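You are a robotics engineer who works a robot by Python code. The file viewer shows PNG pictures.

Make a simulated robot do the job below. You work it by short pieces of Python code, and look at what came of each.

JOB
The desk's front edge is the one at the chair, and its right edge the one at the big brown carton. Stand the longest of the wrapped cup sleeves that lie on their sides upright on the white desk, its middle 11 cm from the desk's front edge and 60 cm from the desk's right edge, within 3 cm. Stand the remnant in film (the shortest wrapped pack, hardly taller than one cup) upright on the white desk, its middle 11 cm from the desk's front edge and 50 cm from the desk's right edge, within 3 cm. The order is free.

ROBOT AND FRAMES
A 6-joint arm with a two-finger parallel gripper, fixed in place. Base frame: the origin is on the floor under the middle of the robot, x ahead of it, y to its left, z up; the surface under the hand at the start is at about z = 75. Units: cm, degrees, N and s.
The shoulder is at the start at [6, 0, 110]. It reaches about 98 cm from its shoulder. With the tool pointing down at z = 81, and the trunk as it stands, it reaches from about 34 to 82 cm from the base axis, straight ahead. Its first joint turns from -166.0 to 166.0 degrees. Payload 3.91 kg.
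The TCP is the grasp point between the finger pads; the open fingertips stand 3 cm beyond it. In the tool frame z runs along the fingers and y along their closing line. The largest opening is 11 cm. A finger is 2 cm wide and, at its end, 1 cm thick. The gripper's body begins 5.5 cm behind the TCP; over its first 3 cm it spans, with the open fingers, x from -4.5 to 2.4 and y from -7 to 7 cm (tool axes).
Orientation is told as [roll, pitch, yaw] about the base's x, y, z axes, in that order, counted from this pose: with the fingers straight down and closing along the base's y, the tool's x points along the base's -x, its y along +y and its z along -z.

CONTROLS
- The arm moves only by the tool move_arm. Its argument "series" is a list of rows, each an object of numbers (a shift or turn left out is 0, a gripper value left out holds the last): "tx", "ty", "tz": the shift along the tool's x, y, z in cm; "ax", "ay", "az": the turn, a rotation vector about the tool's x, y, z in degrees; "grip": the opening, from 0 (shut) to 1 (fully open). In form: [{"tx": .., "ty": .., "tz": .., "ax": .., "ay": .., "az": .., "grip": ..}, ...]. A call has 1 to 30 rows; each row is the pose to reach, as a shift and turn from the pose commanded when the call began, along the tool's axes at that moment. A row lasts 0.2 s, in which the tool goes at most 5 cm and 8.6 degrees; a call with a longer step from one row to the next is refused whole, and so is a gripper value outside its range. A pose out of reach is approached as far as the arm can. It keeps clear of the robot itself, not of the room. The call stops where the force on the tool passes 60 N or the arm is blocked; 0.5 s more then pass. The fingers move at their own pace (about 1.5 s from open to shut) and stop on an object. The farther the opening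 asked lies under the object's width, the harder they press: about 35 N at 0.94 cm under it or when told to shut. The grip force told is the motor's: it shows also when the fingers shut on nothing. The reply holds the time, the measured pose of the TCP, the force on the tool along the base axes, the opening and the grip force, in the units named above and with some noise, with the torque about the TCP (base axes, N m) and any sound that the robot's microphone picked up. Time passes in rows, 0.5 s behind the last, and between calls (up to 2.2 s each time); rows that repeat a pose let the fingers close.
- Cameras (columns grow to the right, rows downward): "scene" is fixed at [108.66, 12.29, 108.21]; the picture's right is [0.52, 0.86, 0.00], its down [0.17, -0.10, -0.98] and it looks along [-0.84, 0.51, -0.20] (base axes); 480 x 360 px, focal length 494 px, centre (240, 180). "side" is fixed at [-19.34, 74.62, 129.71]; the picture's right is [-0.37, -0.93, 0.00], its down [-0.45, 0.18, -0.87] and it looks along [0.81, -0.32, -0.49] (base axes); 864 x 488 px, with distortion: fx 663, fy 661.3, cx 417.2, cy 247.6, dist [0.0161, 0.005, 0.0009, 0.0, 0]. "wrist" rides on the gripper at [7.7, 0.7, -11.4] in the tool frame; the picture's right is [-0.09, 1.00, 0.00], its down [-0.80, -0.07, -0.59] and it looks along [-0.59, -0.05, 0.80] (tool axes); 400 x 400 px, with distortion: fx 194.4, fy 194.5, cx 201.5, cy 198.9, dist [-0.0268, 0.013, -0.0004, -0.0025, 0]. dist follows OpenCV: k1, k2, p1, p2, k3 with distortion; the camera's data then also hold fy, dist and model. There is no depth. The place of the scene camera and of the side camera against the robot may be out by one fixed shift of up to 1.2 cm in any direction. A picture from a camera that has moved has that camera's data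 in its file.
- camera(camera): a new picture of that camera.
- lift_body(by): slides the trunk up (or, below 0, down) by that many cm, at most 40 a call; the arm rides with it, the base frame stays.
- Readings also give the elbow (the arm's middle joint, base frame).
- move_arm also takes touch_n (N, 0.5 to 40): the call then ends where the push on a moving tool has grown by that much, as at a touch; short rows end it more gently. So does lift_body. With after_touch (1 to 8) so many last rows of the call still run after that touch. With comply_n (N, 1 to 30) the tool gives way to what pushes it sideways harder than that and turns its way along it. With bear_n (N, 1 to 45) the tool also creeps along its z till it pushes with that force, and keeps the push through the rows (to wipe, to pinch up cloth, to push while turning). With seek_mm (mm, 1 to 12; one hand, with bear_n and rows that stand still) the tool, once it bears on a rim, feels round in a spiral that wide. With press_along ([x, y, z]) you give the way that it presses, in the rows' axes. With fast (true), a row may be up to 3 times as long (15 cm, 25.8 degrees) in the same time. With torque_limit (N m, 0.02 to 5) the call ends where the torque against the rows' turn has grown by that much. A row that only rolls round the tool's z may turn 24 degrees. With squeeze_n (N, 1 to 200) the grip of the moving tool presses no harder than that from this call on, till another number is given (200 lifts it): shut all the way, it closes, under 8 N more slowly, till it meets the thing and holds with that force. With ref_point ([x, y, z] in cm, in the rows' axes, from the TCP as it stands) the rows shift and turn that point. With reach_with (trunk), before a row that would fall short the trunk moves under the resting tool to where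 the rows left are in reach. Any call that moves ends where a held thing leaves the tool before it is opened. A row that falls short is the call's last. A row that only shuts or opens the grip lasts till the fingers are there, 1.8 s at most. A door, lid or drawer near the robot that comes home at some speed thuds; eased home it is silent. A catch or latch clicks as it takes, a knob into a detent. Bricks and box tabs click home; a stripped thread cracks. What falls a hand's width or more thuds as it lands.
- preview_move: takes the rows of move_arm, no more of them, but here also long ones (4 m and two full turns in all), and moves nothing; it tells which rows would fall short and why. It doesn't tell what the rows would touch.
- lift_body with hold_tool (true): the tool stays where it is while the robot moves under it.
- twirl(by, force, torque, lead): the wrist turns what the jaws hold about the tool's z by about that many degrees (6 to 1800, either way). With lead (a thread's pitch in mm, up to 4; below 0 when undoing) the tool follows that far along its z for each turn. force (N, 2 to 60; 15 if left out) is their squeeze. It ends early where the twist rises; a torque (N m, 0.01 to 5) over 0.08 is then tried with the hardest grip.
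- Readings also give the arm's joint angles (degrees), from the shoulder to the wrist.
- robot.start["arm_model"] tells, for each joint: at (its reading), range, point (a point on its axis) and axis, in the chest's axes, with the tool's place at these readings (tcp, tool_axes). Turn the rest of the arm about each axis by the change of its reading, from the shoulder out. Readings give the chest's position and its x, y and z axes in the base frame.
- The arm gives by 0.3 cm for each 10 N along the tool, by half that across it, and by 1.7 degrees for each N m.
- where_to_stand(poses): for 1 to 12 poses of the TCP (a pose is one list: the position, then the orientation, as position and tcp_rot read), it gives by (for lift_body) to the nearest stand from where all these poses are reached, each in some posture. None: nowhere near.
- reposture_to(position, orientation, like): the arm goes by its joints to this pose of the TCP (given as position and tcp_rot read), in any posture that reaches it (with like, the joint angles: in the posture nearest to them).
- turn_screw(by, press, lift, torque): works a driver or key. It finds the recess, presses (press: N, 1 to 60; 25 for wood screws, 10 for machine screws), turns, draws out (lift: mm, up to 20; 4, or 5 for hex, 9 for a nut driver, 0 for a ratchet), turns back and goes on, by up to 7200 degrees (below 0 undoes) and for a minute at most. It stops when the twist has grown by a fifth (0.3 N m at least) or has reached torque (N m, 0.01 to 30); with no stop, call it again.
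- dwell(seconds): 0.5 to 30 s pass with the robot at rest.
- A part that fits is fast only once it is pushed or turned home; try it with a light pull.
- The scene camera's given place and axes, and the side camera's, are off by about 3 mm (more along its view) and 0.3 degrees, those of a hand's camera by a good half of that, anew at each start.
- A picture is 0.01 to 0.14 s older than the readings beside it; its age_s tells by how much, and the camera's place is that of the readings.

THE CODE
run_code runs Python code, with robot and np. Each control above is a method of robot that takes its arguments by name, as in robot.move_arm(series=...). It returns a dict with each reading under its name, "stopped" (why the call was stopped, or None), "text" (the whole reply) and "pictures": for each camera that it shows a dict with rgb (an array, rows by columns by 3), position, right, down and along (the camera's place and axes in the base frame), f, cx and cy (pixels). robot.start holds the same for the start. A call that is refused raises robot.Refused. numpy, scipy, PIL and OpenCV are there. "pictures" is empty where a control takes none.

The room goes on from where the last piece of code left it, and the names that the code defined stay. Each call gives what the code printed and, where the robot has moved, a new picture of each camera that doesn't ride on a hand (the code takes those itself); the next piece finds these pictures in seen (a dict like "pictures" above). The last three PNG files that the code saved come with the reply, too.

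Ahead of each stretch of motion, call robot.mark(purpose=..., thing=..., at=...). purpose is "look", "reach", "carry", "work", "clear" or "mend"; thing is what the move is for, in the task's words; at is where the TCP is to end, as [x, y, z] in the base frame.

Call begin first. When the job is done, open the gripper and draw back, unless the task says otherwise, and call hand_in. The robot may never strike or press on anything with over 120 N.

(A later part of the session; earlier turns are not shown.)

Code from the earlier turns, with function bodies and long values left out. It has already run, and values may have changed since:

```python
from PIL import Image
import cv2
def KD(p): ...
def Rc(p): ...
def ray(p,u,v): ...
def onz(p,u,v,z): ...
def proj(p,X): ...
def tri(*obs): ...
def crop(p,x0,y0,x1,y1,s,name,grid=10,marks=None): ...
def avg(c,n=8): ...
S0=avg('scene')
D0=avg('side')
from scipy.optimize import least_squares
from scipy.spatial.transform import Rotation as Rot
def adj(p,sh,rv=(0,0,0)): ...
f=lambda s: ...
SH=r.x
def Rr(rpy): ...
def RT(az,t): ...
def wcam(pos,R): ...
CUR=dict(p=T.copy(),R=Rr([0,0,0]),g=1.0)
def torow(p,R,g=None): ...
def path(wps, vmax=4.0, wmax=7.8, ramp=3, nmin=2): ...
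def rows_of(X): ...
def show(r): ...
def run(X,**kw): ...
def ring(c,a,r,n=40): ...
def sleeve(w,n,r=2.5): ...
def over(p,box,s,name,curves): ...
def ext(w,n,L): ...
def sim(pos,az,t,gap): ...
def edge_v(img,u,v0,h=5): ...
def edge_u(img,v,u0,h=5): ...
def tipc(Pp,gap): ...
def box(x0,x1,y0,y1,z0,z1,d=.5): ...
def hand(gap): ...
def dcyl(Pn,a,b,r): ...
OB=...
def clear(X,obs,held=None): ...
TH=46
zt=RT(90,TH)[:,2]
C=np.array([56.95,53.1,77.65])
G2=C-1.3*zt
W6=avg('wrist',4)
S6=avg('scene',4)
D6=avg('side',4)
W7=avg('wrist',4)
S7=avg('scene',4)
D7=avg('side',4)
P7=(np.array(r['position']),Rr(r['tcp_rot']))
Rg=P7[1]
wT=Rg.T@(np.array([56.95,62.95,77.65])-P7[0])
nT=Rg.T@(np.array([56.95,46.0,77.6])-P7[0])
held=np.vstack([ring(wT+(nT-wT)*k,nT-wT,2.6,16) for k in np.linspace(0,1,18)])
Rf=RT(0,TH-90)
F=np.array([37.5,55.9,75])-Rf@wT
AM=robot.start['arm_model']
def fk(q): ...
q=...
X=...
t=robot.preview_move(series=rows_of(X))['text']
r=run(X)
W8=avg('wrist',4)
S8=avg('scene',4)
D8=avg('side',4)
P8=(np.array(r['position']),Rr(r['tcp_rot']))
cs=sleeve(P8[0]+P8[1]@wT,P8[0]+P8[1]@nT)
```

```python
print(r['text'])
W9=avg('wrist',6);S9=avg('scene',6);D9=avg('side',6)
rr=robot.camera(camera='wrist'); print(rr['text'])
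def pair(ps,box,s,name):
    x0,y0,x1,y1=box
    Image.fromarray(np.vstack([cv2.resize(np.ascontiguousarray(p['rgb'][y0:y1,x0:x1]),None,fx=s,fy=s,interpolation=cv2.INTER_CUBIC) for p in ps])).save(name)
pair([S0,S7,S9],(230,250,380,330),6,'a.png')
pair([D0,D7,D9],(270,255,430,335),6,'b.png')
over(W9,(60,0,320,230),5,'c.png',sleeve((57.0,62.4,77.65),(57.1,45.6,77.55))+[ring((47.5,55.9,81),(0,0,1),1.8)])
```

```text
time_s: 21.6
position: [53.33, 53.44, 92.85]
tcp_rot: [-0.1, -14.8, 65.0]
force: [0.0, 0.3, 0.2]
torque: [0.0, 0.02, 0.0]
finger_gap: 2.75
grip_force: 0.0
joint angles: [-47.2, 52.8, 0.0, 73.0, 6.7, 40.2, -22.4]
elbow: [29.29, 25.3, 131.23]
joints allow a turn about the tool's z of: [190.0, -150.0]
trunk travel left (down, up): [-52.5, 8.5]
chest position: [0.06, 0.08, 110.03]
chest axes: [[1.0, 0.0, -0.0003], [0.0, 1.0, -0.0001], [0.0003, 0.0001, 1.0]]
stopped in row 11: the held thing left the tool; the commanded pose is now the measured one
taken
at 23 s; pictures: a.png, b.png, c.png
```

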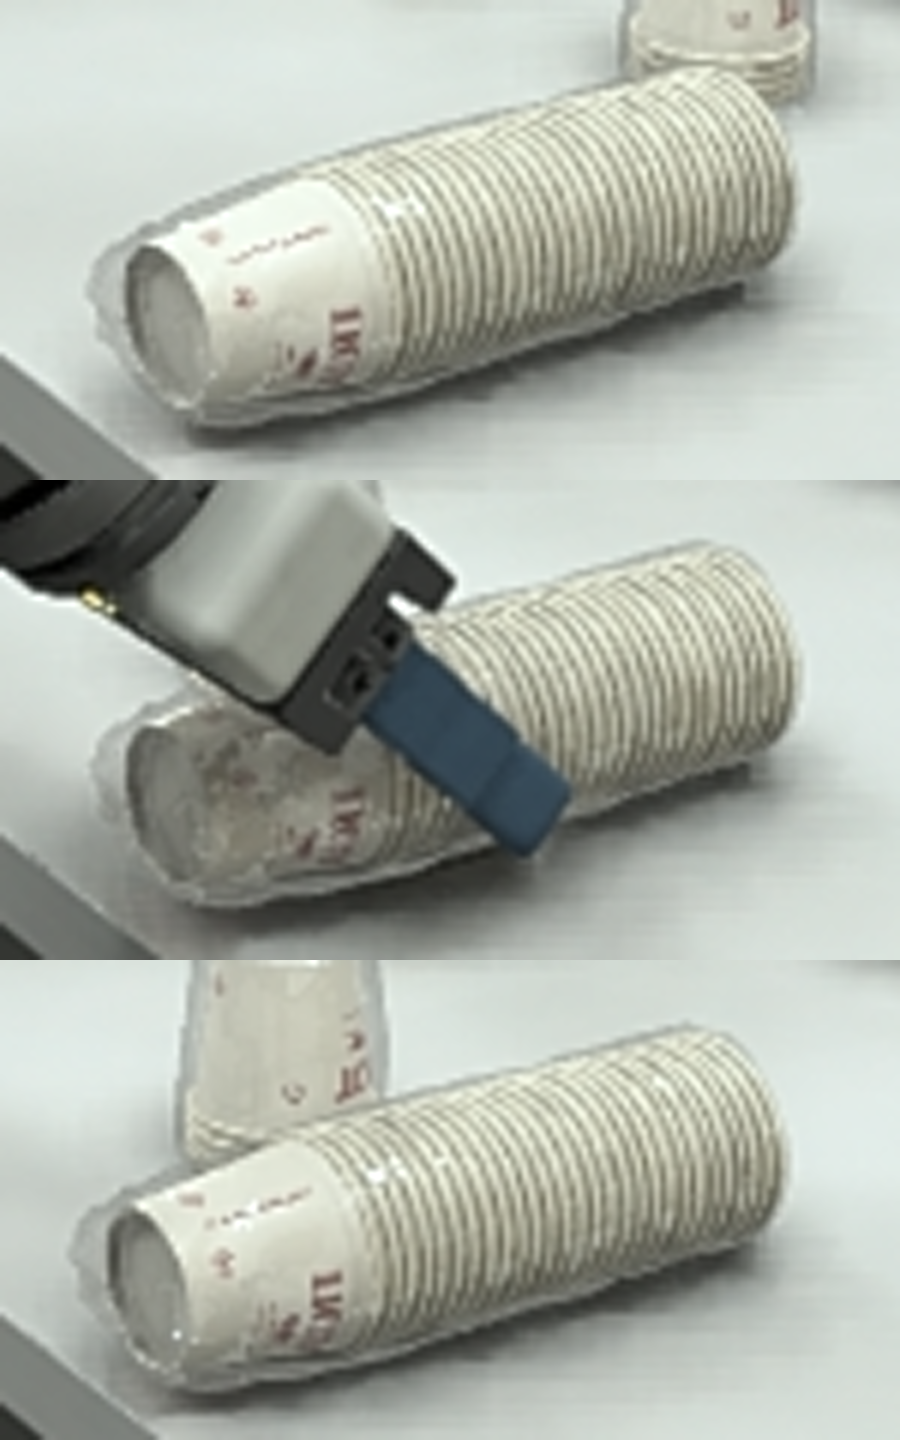

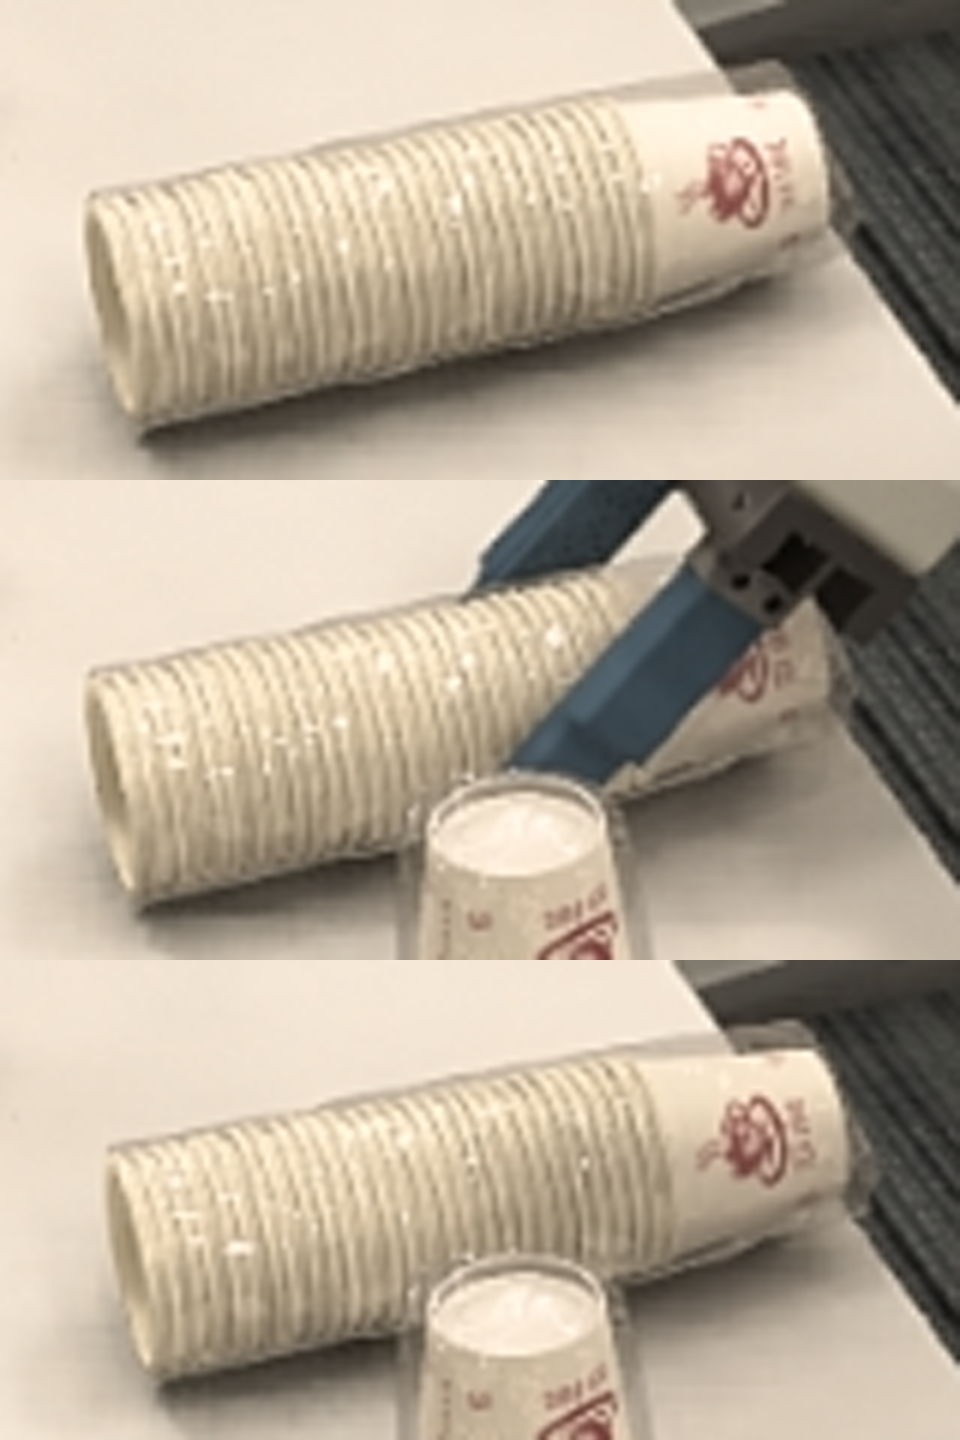

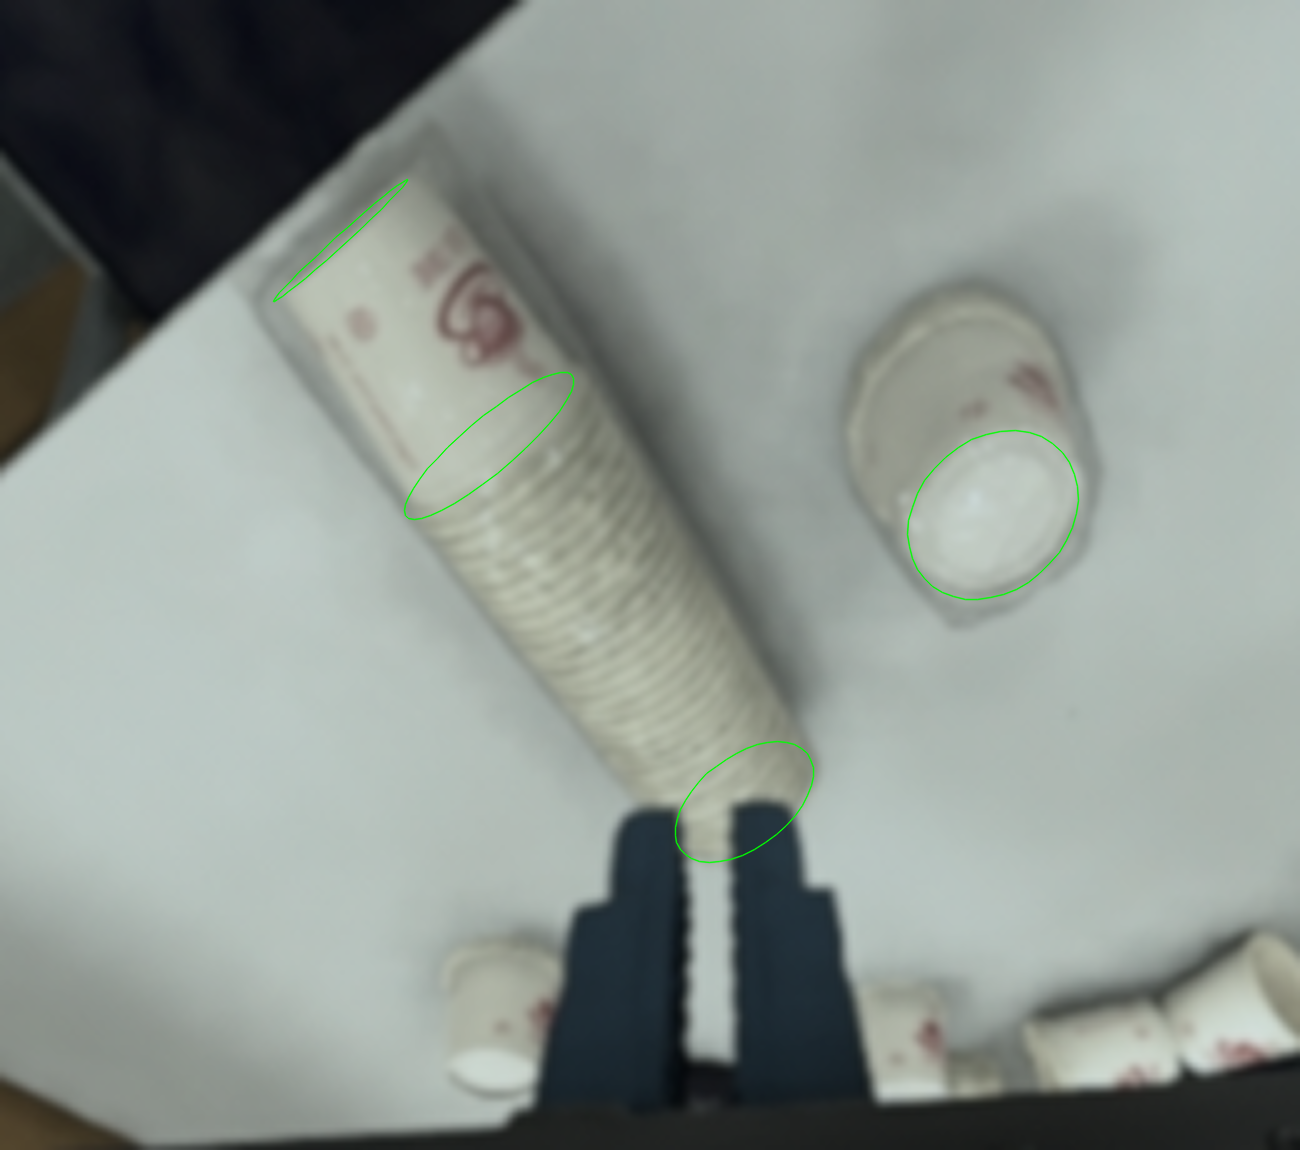

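```python
TH=42; zt=RT(90,TH)[:,2]
C=np.array([57.05,54.8,77.65]); G3=C-1.0*zt; print(G3)
OB['A']=((57.05,45.3,77.6),(57.05,62.4,77.6),2.6)
CUR['g']=0.71
X=path([(G3-8*zt,90,TH,.71),(G3,90,TH,.71)],vmax=2.4,wmax=4.8,ramp=3)
clear(X[-7:],['rem','A']); print(len(X))
t=robot.preview_move(series=rows_of(X))['text']; assert 'every row' in t
robot.mark(purpose='mend',thing='the longest lying cup sleeve',at=G3.tolist())
r=run(X)
W10=avg('wrist',4);S10=avg('scene',4);D10=avg('side',4)
crop(W10,60,40,340,240,4,'a.png',grid=10)
crop(S10,220,220,380,335,7,'b.png',grid=10)
```

```text
[57.05 54.13 78.39]
[56.6 48.9 87.6 87.  38.7  0.7] {'fing': 'A:5.3 rem:5.5', 'body': 'A:10.4 rem:13.0', 'cam': 'A:14.0 rem:19.5'}
[57.  48.8 85.5 89.6 41.6  0.7] {'fing': 'A:3.7 rem:4.5', 'body': 'A:8.0 rem:11.8', 'cam': 'A:12.1 rem:18.8'}
[57.  49.2 83.2 90.  42.   0.7] {'fing': 'A:2.2 rem:3.5', 'body': 'A:5.7 rem:10.0', 'cam': 'A:10.2 rem:17.6'}
[57.  50.7 81.5 90.  42.   0.7] {'fing': 'A:1.4 rem:2.6', 'body': 'A:3.7 rem:7.7', 'cam': 'A:7.9 rem:15.7'}
[57.  52.4 79.9 90.  42.   0.7] {'fing': 'A:1.3 desk:2.0', 'body': 'A:2.2 rem:5.5', 'cam': 'A:5.6 rem:13.8'}
[57.  53.5 78.9 90.  42.   0.7] {'fing': 'desk:1.0 A:1.3', 'body': 'A:1.2 rem:4.0', 'cam': 'A:4.0 rem:12.6'}
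[57.  54.1 78.4 90.  42.   0.7] {'fing': 'desk:0.5 A:1.3', 'body': 'A:0.7 rem:3.3', 'cam': 'A:3.3 rem:12.0'}
14
{'stopped': None, 'time_s': 26.0, 'position': [57.02, 54.26, 78.24], 'tcp_rot': [0.1, -41.9, 89.8], 'force': [0.1, 0.7, 0.1], 'torque': [0.0, 0.0, -0.03], 'finger_gap': 7.8, 'grip_force': 0.0, 'joint angles': [-38.5, 70.4, 0.0, 70.6, 74.4, 32.8, -114.6], 'elbow': [36.49, 24.26, 119.84], 'chest position': [0.05, 0.09, 110.03]}
at 26 s; pictures: scene, side, a.png, b.png
```

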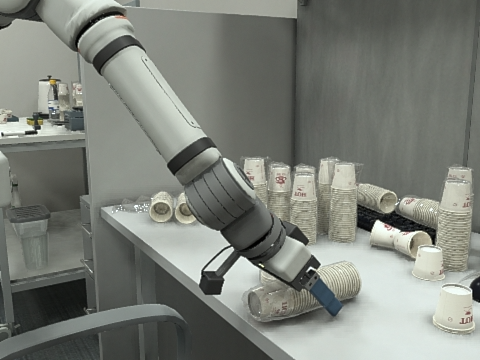

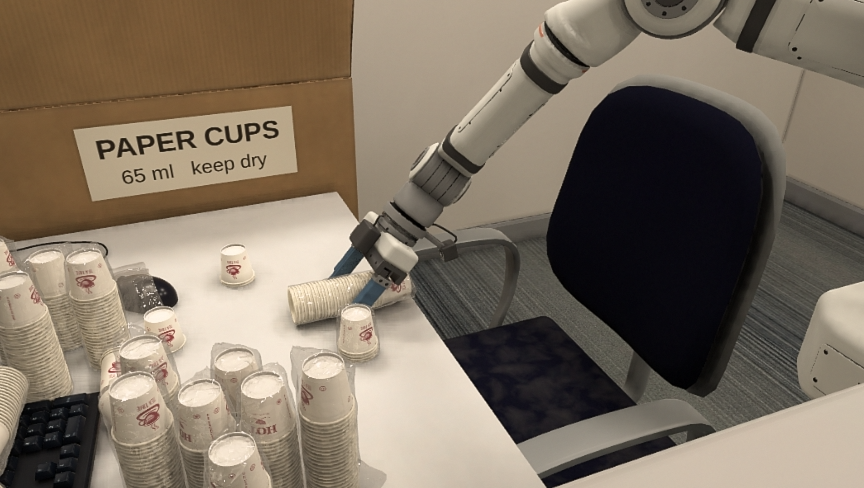

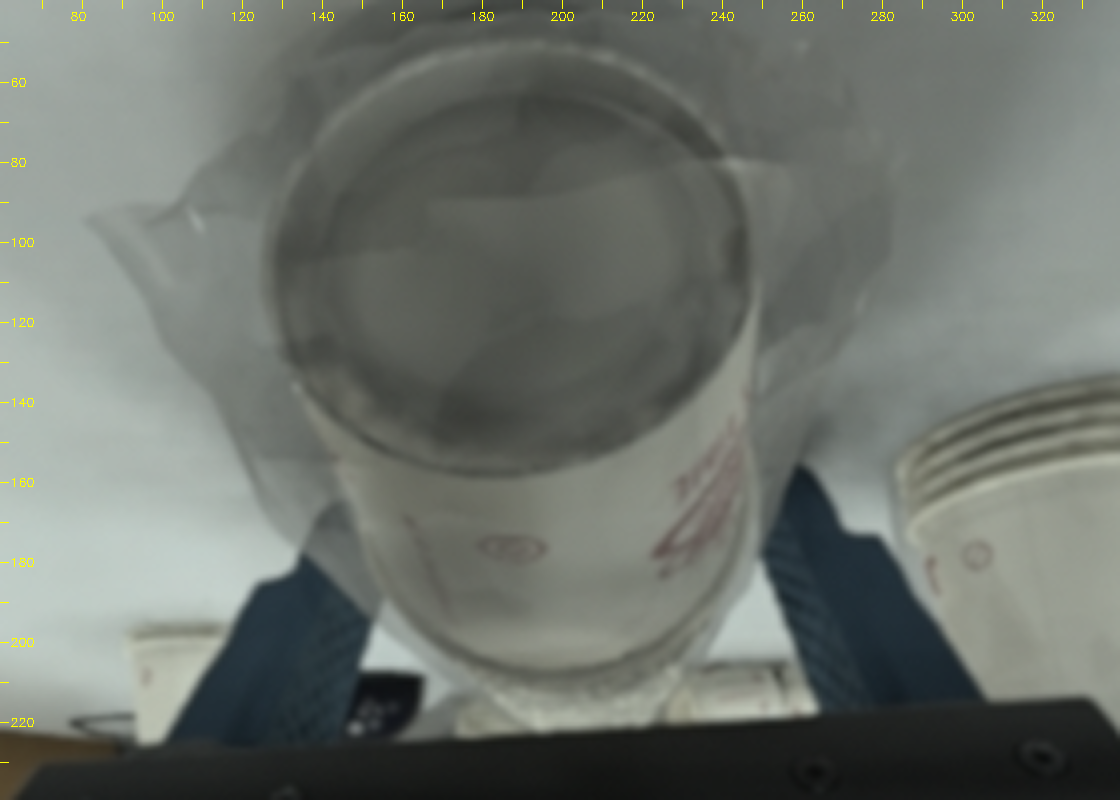

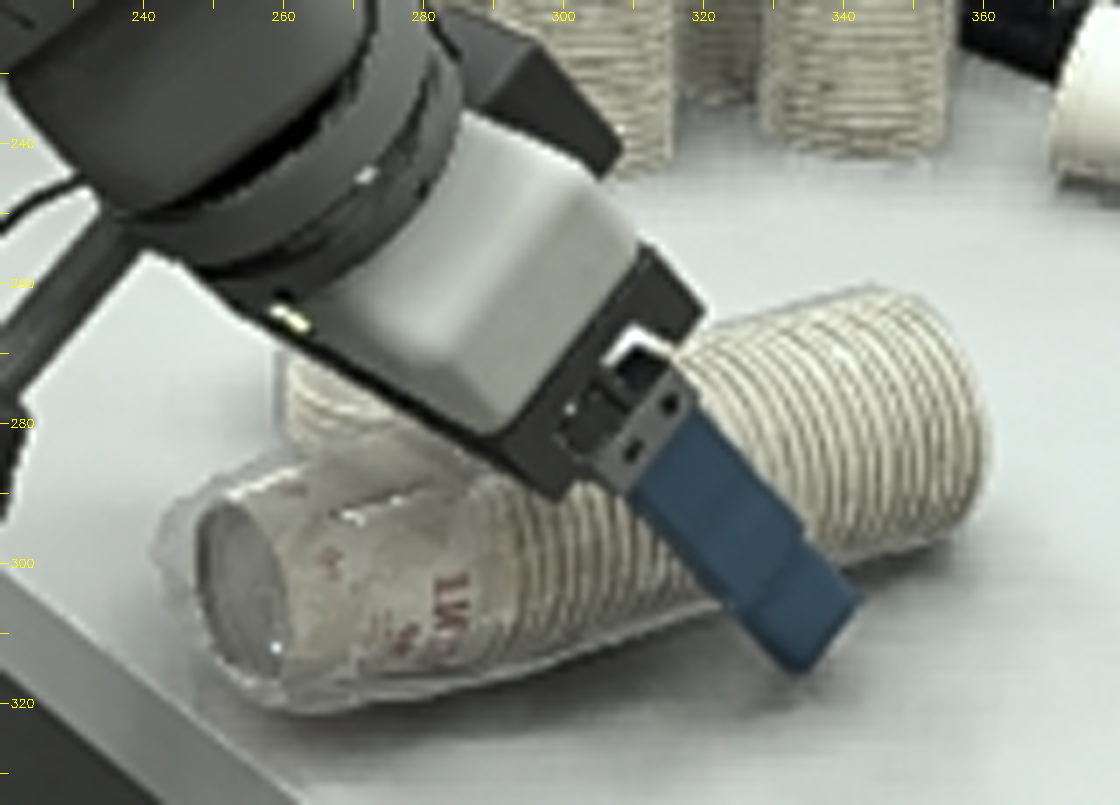

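```python
robot.mark(purpose='mend',thing='the longest lying cup sleeve',at=G3.tolist())
r=robot.move_arm(series=[dict(grip=0.0)],squeeze_n=28); CUR['g']=0.0; show(r)
W11=avg('wrist',3);S11=avg('scene',3); P11=(np.array(r['position']),Rr(r['tcp_rot']))
if r['finger_gap']>4.6 and r['grip_force']>18:
    robot.mark(purpose='carry',thing='the longest lying cup sleeve',at=[38.2,55.9,83.2])
    r=run(path([(G3+[0,0,4.5],90,TH,0)],vmax=1.0,ramp=3))
    W12=avg('wrist',3);S12=avg('scene',3);D12=avg('side',3); P12=(np.array(r['position']),Rr(r['tcp_rot']))
    pair([W11,W12],(60,30,340,230),3,'a.png')
    pair([S11,S12],(220,200,380,335),5,'b.png')
```

```text
{'stopped': None, 'time_s': 27.3, 'position': [57.04, 54.25, 78.26], 'tcp_rot': [0.1, -41.9, 89.8], 'force': [-0.4, 0.8, 1.8], 'torque': [0.03, -0.04, 0.0], 'finger_gap': 4.98, 'grip_force': 26.4, 'joint angles': [-38.5, 70.4, 0.0, 70.6, 74.3, 32.9, -114.5], 'elbow': [36.49, 24.26, 119.84], 'chest position': [0.05, 0.08, 110.03]}
{'stopped': None, 'time_s': 29.1, 'position': [57.03, 54.2, 82.84], 'tcp_rot': [0.2, -41.9, 89.7], 'force': [-0.2, 0.9, 0.3], 'torque': [0.03, 0.02, 0.03], 'finger_gap': 4.93, 'grip_force': 24.7, 'joint angles': [-38.4, 65.2, 0.0, 73.5, 71.1, 33.6, -110.6], 'elbow': [35.83, 23.33, 123.58], 'chest position': [0.06, 0.09, 110.02]}
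at 29 s; pictures: scene, side, a.png, b.png
```

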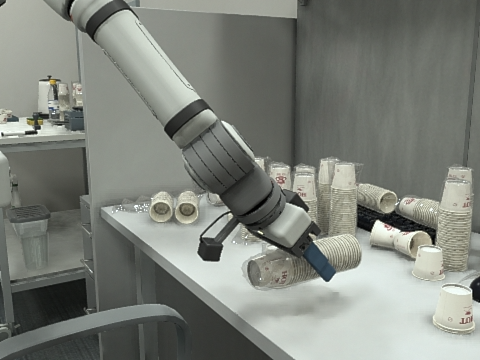

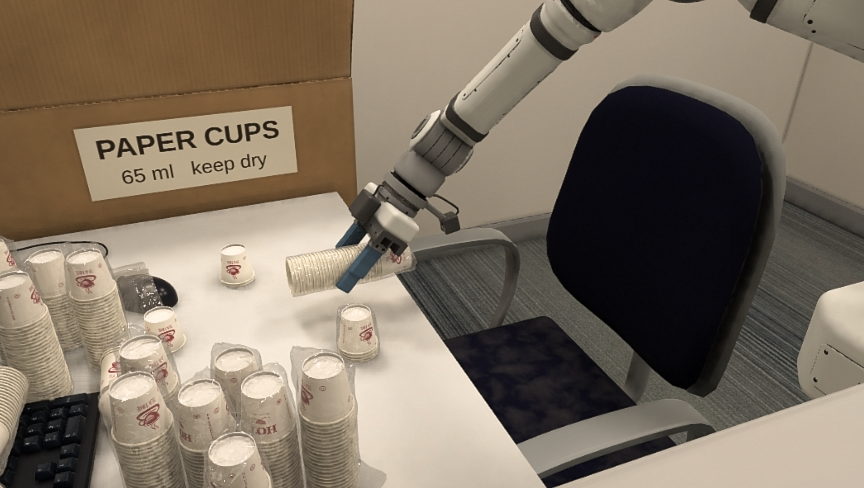

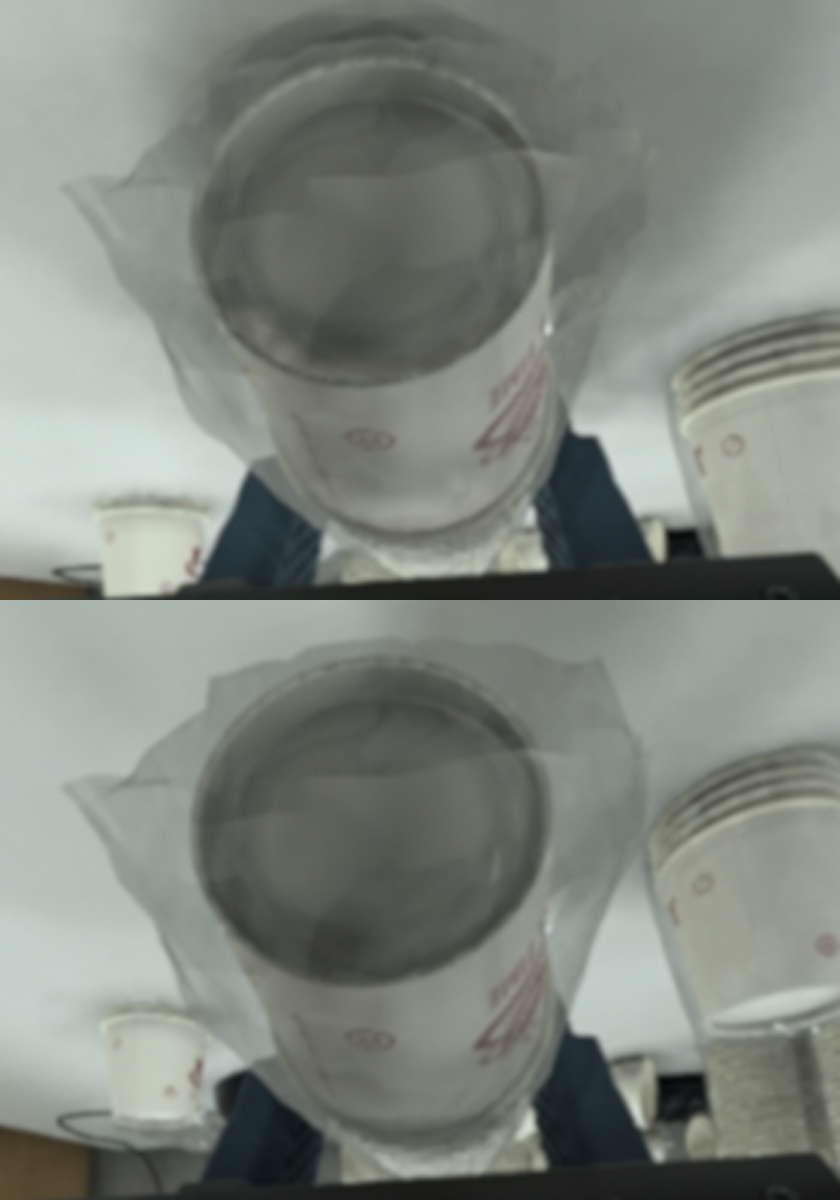

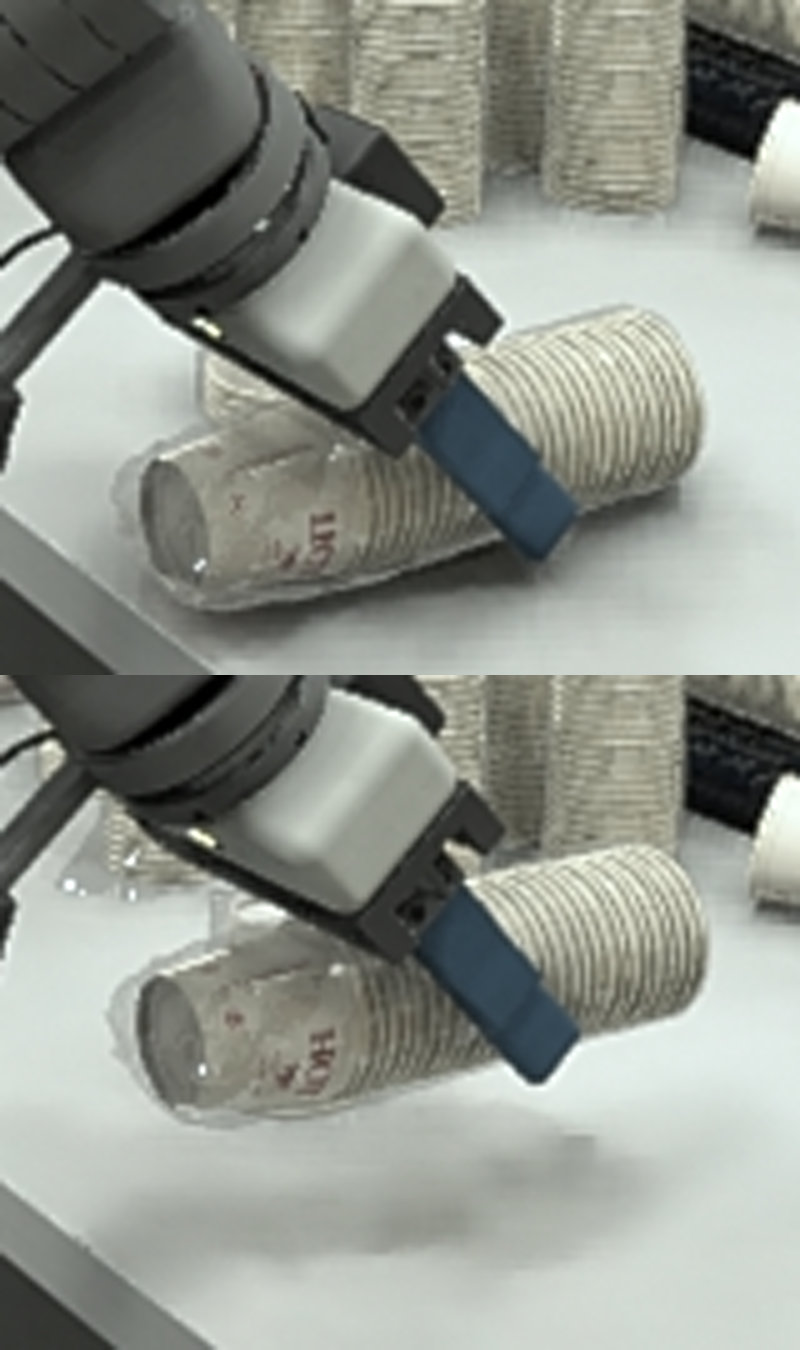

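```python
Rg=P11[1]
wT=Rg.T@(np.array([57.05,62.45,77.65])-P11[0]); nT=Rg.T@(np.array([57.05,45.6,77.62])-P11[0])
held=np.vstack([ring(wT+(nT-wT)*k,nT-wT,2.6,16) for k in np.linspace(0,1,18)])
Rf=RT(0,TH-90); F=np.array([37.5,55.9,75])-Rf@wT; print('final TCP',F,'axis',Rf@(nT-wT))
X=path([((55.5,54.5,89),74,22,0),((51,55,92.5),48,-6,0),((44.5,55.4,93.3),22,-31,0),(F+[0.3,0,6],0,TH-90,0),(F+[0,0,1.2],0,TH-90,0)],vmax=2.4,wmax=5.6,ramp=3)
print(len(X)); clear(X,['rem','s1','s2','cup'],held)
clear([np.r_[F,0,TH-90,0.7]],['rem','s1','s2'])
t=robot.preview_move(series=rows_of(X))['text']; print(t)
q=np.array(r['joint angles'])
for x in X:
    def e(q):
        p,R=fk(q); return np.r_[p-x[:3],30*Rot.from_matrix(R@RT(x[3],x[4]).T).as_rotvec(),q[2]]
    q=least_squares(e,q).x; print(q.round(0))
```

```text
final TCP [38.1  55.89 83.2 ] axis [-0.06 -0.04 16.85]
28
[57.  54.2 83.4 88.9 40.6  0. ] {'fing': 'rem:3.2 desk:5.5', 'body': 'rem:6.7 desk:11.0', 'cam': 'rem:13.4 cup:26.7', 'held': 'rem:4.4 desk:5.0'}
[56.8 54.2 84.5 86.7 37.7  0. ] {'fing': 'rem:3.1 desk:6.5', 'body': 'rem:7.4 desk:12.4', 'cam': 'rem:13.7 cup:27.3', 'held': 'rem:4.6 desk:5.7'}
[56.5 54.3 85.9 83.4 33.5  0. ] {'fing': 'rem:3.3 desk:7.9', 'body': 'rem:8.6 desk:14.2', 'cam': 'rem:14.5 cup:28.2', 'held': 'rem:5.0 desk:6.6'}
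[56.2 54.4 87.3 80.  29.2  0. ] {'fing': 'rem:3.8 desk:9.2', 'body': 'rem:9.9 desk:15.9', 'cam': 'rem:15.4 desk:18.7', 'held': 'rem:5.4 desk:7.3'}
[55.8 54.4 88.4 76.6 25.1  0. ] {'fing': 'rem:4.5 desk:10.2', 'body': 'rem:11.1 desk:17.3', 'cam': 'rem:16.3 desk:20.1', 'held': 'rem:5.9 desk:7.9'}
[55.4 54.5 89.2 73.1 21.   0. ] {'fing': 'rem:5.1 desk:11.0', 'body': 'rem:12.2 desk:18.5', 'cam': 'rem:17.2 desk:21.6', 'held': 'rem:6.1 desk:8.3'}
[54.9 54.6 89.9 69.6 16.9  0. ] {'fing': 'rem:5.6 desk:11.7', 'body': 'rem:13.1 s2:18.7', 'cam': 'rem:18.0 desk:22.7', 'held': 'rem:6.2 desk:8.5'}
[54.4 54.7 90.5 66.  12.9  0. ] {'fing': 'rem:6.1 desk:12.4', 'body': 'rem:14.0 s2:18.3', 'cam': 'rem:18.8 desk:23.8', 'held': 'rem:6.2 desk:8.7'}
[53.7 54.7 91.1 62.3  8.9  0. ] {'fing': 'rem:6.7 desk:13.0', 'body': 'rem:14.8 s2:18.0', 'cam': 'rem:19.6 desk:24.9', 'held': 'rem:6.0 desk:8.9'}
[53.1 54.8 91.6 58.6  5.   0. ] {'fing': 'rem:7.2 desk:13.5', 'body': 'rem:15.5 s2:17.8', 'cam': 'rem:20.4 s1:24.7', 'held': 'rem:5.7 desk:9.1'}
[52.4 54.9 92.  54.9  1.1  0. ] {'fing': 'rem:7.7 desk:14.0', 'body': 'rem:16.1 s2:17.5', 'cam': 'rem:21.1 s1:24.1', 'held': 'rem:5.3 desk:9.2'}
[51.6 54.9 92.3 51.1 -2.8  0. ] {'fing': 'rem:8.0 desk:14.3', 'body': 'rem:16.4 s2:17.1', 'cam': 'rem:21.8 s1:23.5', 'held': 'rem:4.7 desk:9.3'}
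[50.9 55.  92.5 47.4 -6.6  0. ] {'fing': 'rem:8.1 desk:14.4', 'body': 'rem:16.5 s2:16.8', 'cam': 'rem:22.3 s1:22.9', 'held': 'rem:4.0 desk:9.3'}
[ 50.   55.1  92.7  43.6 -10.5   0. ] {'fing': 'rem:8.3 desk:14.6', 'body': 's2:16.4 rem:16.5', 'cam': 's1:22.4 rem:22.7', 'held': 'rem:3.4 desk:9.3'}
[ 49.1  55.1  92.9  39.8 -14.3   0. ] {'fing': 'rem:8.4 desk:14.7', 'body': 's2:16.0 rem:16.2', 'cam': 's1:21.9 s2:23.0', 'held': 'rem:3.0 desk:9.3'}
[ 48.2  55.2  93.   35.9 -18.1   0. ] {'fing': 'rem:8.6 desk:14.9', 'body': 's2:15.6 rem:15.9', 'cam': 's1:21.5 s2:22.6', 'held': 'rem:3.0 desk:9.3'}
[ 47.2  55.2  93.2  32.1 -21.9   0. ] {'fing': 'rem:8.7 desk:15.0', 'body': 's2:15.2 rem:15.5', 'cam': 's1:21.2 s2:22.3', 'held': 'rem:3.1 desk:9.4'}
[ 46.1  55.3  93.2  28.1 -25.5   0. ] {'fing': 'rem:8.8 s2:14.4', 'body': 's2:14.8 rem:15.1', 'cam': 's1:21.0 s2:21.9', 'held': 'rem:3.1 desk:9.4'}
[ 45.1  55.4  93.3  24.1 -29.2   0. ] {'fing': 'rem:9.0 s2:13.7', 'body': 's2:14.5 rem:14.7', 'cam': 's1:20.8 s2:21.6', 'held': 'rem:3.2 desk:9.5'}
[ 44.   55.4  93.3  20.  -32.7   0. ] {'fing': 'rem:9.1 s2:12.9', 'body': 's2:14.1 rem:14.2', 'cam': 's1:20.5 s2:21.2', 'held': 'rem:3.6 desk:9.5'}
[ 42.9  55.5  93.   15.8 -36.    0. ] {'fing': 'rem:9.2 s1:12.0', 'body': 'rem:13.5 s2:13.6', 'cam': 's1:20.1 s2:20.7', 'held': 'rem:3.7 desk:9.3'}
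[ 41.8  55.6  92.5  11.5 -39.3   0. ] {'fing': 'rem:9.4 s1:11.0', 'body': 'rem:12.6 s2:13.0', 'cam': 's1:19.6 s2:20.1', 'held': 'rem:3.4 desk:8.9'}
[ 40.6  55.7  91.9   7.2 -42.6   0. ] {'fing': 'rem:9.6 s1:9.9', 'body': 'rem:11.6 s2:12.3', 'cam': 's1:18.9 s2:19.4', 'held': 'rem:3.0 desk:8.4'}
[ 39.4  55.8  90.9   2.9 -45.8   0. ] {'fing': 's1:8.9 rem:9.9', 'body': 'rem:10.2 s2:11.5', 'cam': 's1:18.0 s2:18.5', 'held': 'rem:3.5 desk:7.6'}
[ 38.4  55.9  89.    0.  -48.    0. ] {'fing': 's1:8.0 rem:9.3', 'body': 'rem:8.1 s2:10.2', 'cam': 's1:16.5 s2:17.1', 'held': 'rem:4.4 desk:5.8'}
[ 38.2  55.9  86.7   0.  -48.    0. ] {'fing': 'rem:7.7 s1:7.8', 'body': 'rem:5.7 s2:9.2', 'cam': 's1:14.9 s2:15.6', 'held': 'desk:3.5 rem:4.7'}
[ 38.1  55.9  85.2   0.  -48.    0. ] {'fing': 'rem:6.7 desk:7.4', 'body': 'rem:4.2 s2:8.8', 'cam': 's1:14.0 s2:14.8', 'held': 'desk:2.0 rem:4.7'}
[ 38.1  55.9  84.4   0.  -48.    0. ] {'fing': 'rem:6.1 desk:6.7', 'body': 'rem:3.4 s2:8.7', 'cam': 's1:13.5 rem:14.4', 'held': 'desk:1.2 rem:4.7'}
[ 38.1  55.9  83.2   0.  -48.    0.7] {'fing': 'desk:5.5 rem:5.7', 'body': 'rem:2.2 desk:8.5', 'cam': 's1:13.0 rem:13.3'}
every row is in reach
[ -39.   64.   -0.   74.   69.   32. -107.]
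[-40.  62.  -0.  75.  62.  30. -99.]
[-41.  60.  -0.  75.  51.  28. -84.]
[-43.  59.  -0.  74.  38.  29. -69.]
[-44.  58.  -0.  73.  27.  31. -54.]
[-45.  57.   0.  71.  17.  34. -41.]
[-46.  57.   0.  69.  11.  39. -31.]
[-47.  58.   0.  66.   6.  44. -22.]
[-48.  59.   0.  63.   3.  50. -16.]
[-49.  60.   0.  60.   1.  56. -10.]
[-50.  61.  -0.  56.   0.  62.  -5.]
[-50.  63.  -0.  52.  -0.  68.  -1.]
[-51.  65.  -0.  48.   0.  74.   3.]
[-51.  67.   0.  44.   1.  80.   7.]
[-51.  69.  -0.  40.   3.  86.  11.]
[-51.  71.   0.  36.   5.  91.  15.]
[-51.  73.  -0.  32.   7.  96.  19.]
[-51.  75.  -0.  29.  10. 100.  23.]
[-51.  76.   0.  28.  13. 102.  27.]
[-51.  76.   0.  29.  17. 104.  31.]
[-51.  75.  -0.  31.  20. 104.  34.]
[-50.  75.  -0.  34.  24. 102.  37.]
[-50.  74.  -0.  39.  28. 100.  40.]
[-50.  73.   0.  43.  32.  98.  41.]
[-50.  73.   0.  46.  35.  95.  42.]
[-50.  76.  -0.  46.  35.  94.  41.]
[-50.  77.  -0.  45.  35.  93.  40.]
[-50.  78.   0.  44.  35.  93.  40.]
at 29 s; pictures: scene, side
```

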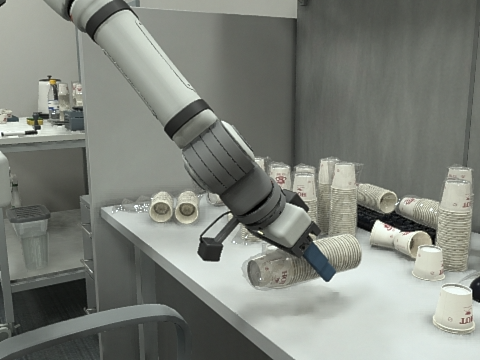

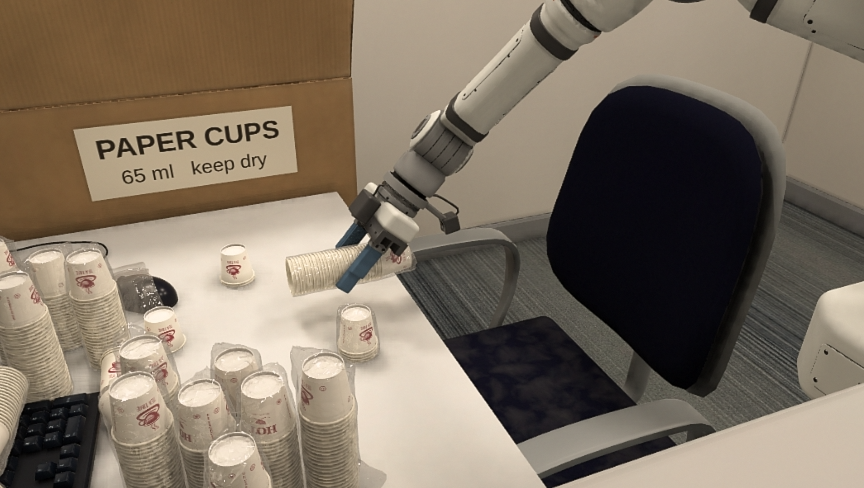

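```python
AZ=-15
Rf=RT(AZ,TH-90); F=np.array([37.5,55.9,75])-Rf@wT; print('final TCP',F)
X=path([((55.5,54.5,89),72,22,0),((51,54.7,92.6),42,-6,0),((44.5,55.1,93.4),12,-31,0),(F+[0.3,0,6],AZ,TH-90,0),(F+[0,0,1.2],AZ,TH-90,0)],vmax=2.4,wmax=6.0,ramp=3)
print(len(X)); clear(X[12::3],['rem','s1','s2','cup'],held); clear([np.r_[F,AZ,TH-90,0.7]],['rem','s1','s2'])
t=robot.preview_move(series=rows_of(X))['text']; print(t); assert 'every row' in t
robot.mark(purpose='carry',thing='the longest lying cup sleeve',at=F.tolist())
r=run(X)
W13=avg('wrist',4);S13=avg('scene',4);D13=avg('side',4); P13=(np.array(r['position']),Rr(r['tcp_rot']))
cs=sleeve(P13[0]+P13[1]@wT,P13[0]+P13[1]@nT)
over(adj(S13,SH),(170,120,330,290),6,'a.png',cs)
over(adj(D13,SH),(300,240,460,430),5,'b.png',cs)
pair([W12,W13],(60,30,340,230),3,'c.png')
print(P13[0]+P13[1]@wT,P13[0]+P13[1]@nT)
```

```text
final TCP [38.07 55.74 83.2 ]
28
[50.7 54.7 92.7 40.2 -7.6  0. ] {'fing': 'rem:8.3 desk:14.6', 'body': 'rem:16.6 s2:17.0', 'cam': 's1:22.2 rem:22.5', 'held': 'rem:4.0 desk:9.4'}
[ 47.9  54.9  93.2  27.  -19.1   0. ] {'fing': 'rem:8.7 desk:15.0', 'body': 'rem:15.9 s2:16.0', 'cam': 's1:21.2 s2:22.6', 'held': 'rem:3.1 desk:9.4'}
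[ 44.8  55.1  93.4  13.3 -30.1   0. ] {'fing': 'rem:9.1 s2:13.5', 'body': 'rem:14.6 s2:15.2', 'cam': 's1:20.8 s2:21.9', 'held': 'rem:3.4 desk:9.6'}
[ 41.6  55.4  92.6  -1.4 -39.8   0. ] {'fing': 'rem:9.5 s1:11.3', 'body': 'rem:12.6 s2:14.2', 'cam': 's1:20.0 s2:20.8', 'held': 'rem:3.4 desk:9.0'}
[ 38.4  55.7  89.1 -15.  -48.    0. ] {'fing': 's1:8.6 rem:8.8', 'body': 'rem:8.1 s2:11.9', 'cam': 's1:17.2 s2:18.2', 'held': 'rem:4.5 desk:5.9'}
[ 38.1  55.7  84.4 -15.  -48.    0. ] {'fing': 'rem:5.5 desk:6.7', 'body': 'rem:3.4 desk:9.7', 'cam': 's1:14.2 rem:14.4', 'held': 'desk:1.2 rem:4.7'}
[ 38.1  55.7  83.2 -15.  -48.    0.7] {'fing': 'rem:4.7 desk:5.5', 'body': 'rem:2.2 desk:8.5', 'cam': 'rem:13.2 s1:13.7'}
every row is in reach
{'stopped': None, 'time_s': 35.1, 'position': [38.04, 55.69, 84.22], 'tcp_rot': [-0.3, 47.9, -15.4], 'force': [0.1, 0.0, -0.3], 'torque': [0.0, -0.03, -0.01], 'finger_gap': 4.93, 'grip_force': 25.3, 'joint angles': [-48.0, 71.4, 0.0, 59.0, 42.2, 79.8, 43.9], 'elbow': [31.98, 29.17, 119.21], 'chest position': [0.05, 0.09, 110.03]}
[37.47 55.82 76.02] [37.39 55.86 92.87]
at 35 s; pictures: scene, side, a.png, b.png, c.png
```

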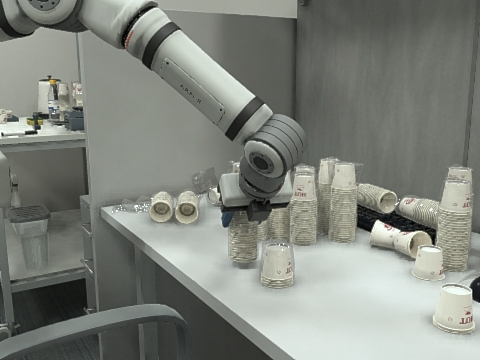

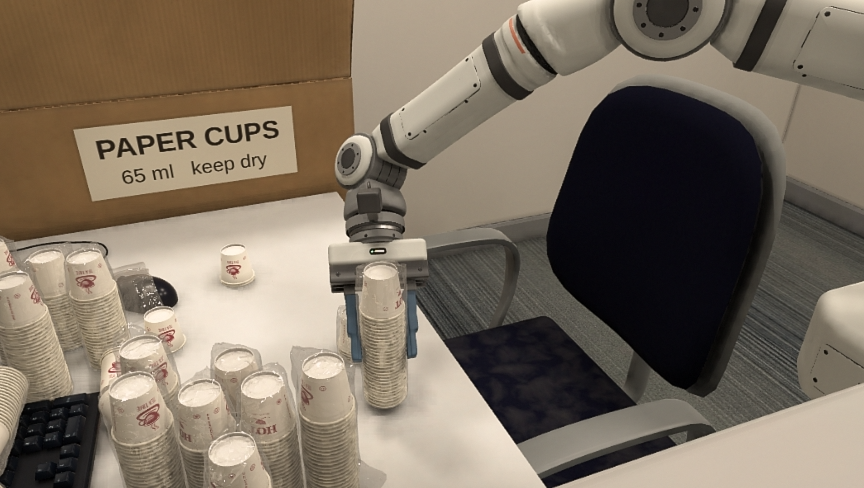

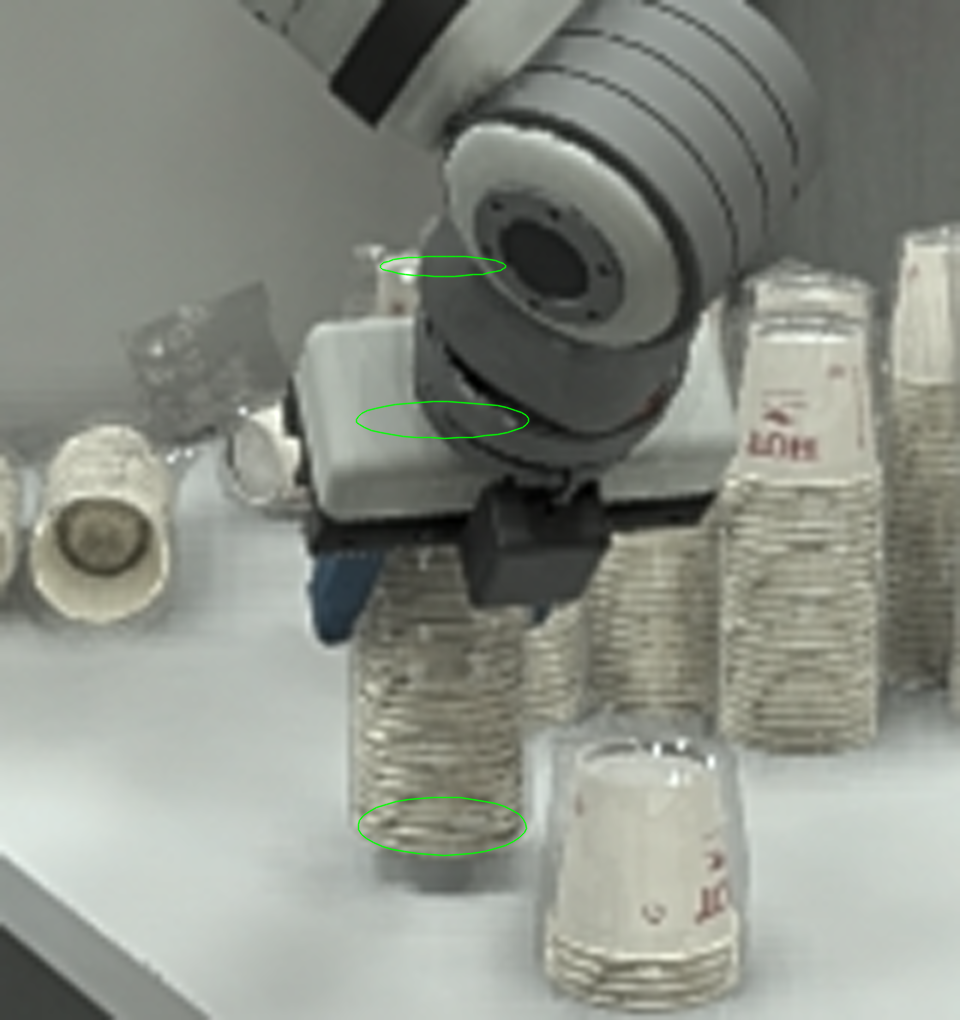

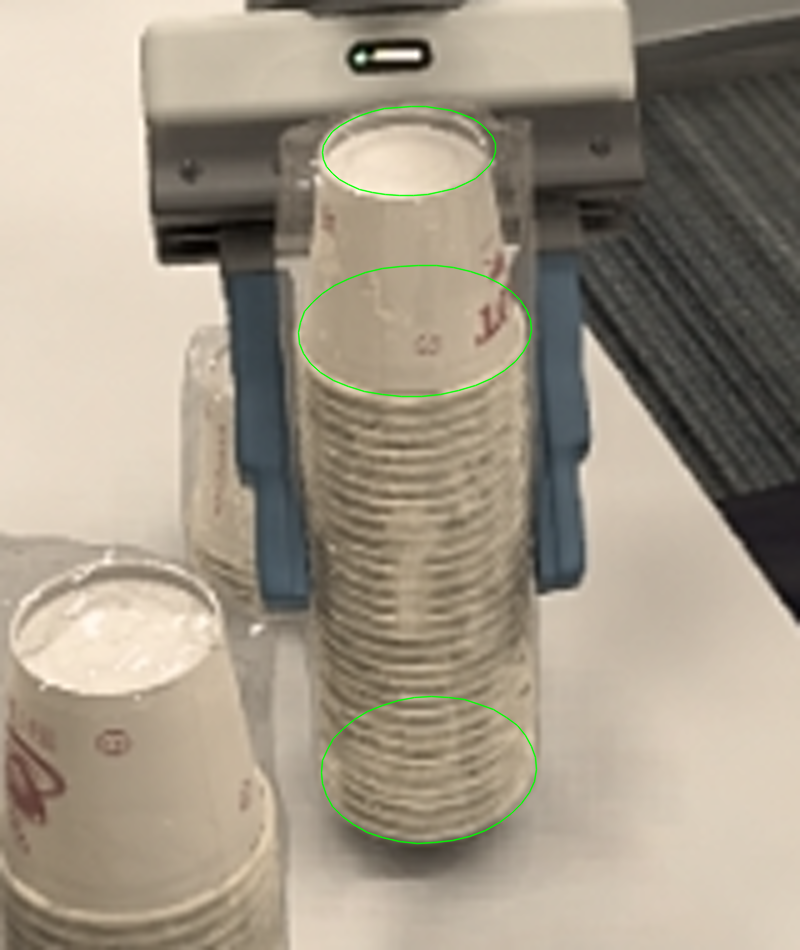

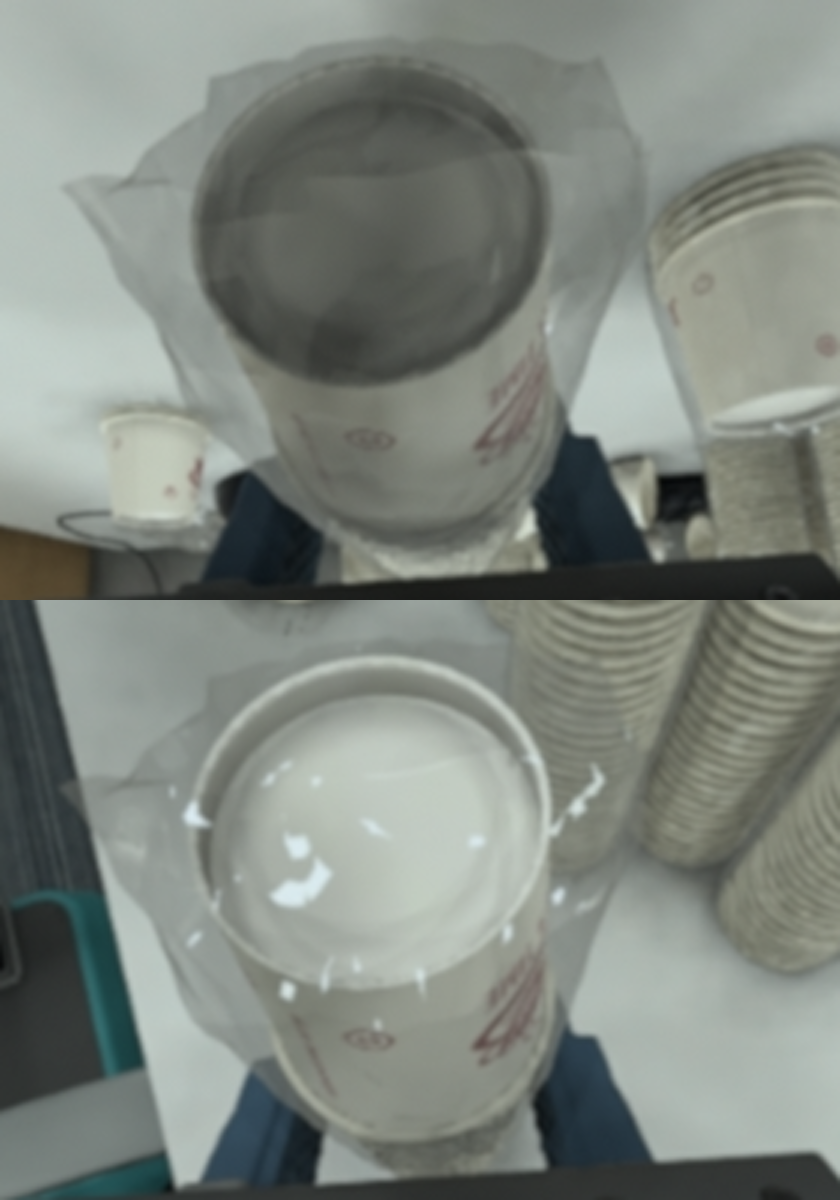

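```python
robot.mark(purpose='carry',thing='the longest lying cup sleeve',at=F.tolist())
p0=CUR['p'].copy()
dz=[.25,.5,.7,.85,1.0,1.1,1.2,1.3,1.4,1.5]
X=np.array([[*(p0-[0,0,d]),AZ,TH-90,0] for d in dz])
r=run(X,touch_n=2.5)
S14=avg('scene',4);D14=avg('side',4);W14=avg('wrist',3); P14=(np.array(r['position']),Rr(r['tcp_rot']))
print(P14[0]+P14[1]@wT,P14[0]+P14[1]@nT)
pair([S13,S14],(205,205,305,290),7,'a.png')
pair([W13,W14],(60,30,340,230),3,'c.png')
```

```text
{'stopped': "stopped in row 8: the force on the tool changed by as much as was asked; the commanded pose now lies on the row's line, as far along as the tool got", 'time_s': 37.2, 'position': [38.1, 55.64, 83.26], 'tcp_rot': [-0.2, 47.9, -15.3], 'force': [1.2, -0.6, 1.1], 'torque': [0.03, 0.03, -0.04], 'finger_gap': 4.93, 'grip_force': 24.5, 'joint angles': [-47.9, 72.6, 0.0, 58.2, 42.3, 79.4, 43.5], 'elbow': [32.26, 28.91, 118.37], 'chest position': [0.04, 0.08, 110.02]}
[37.54 55.78 75.06] [37.45 55.8  91.91]
at 37 s; pictures: scene, side, a.png, c.png
```

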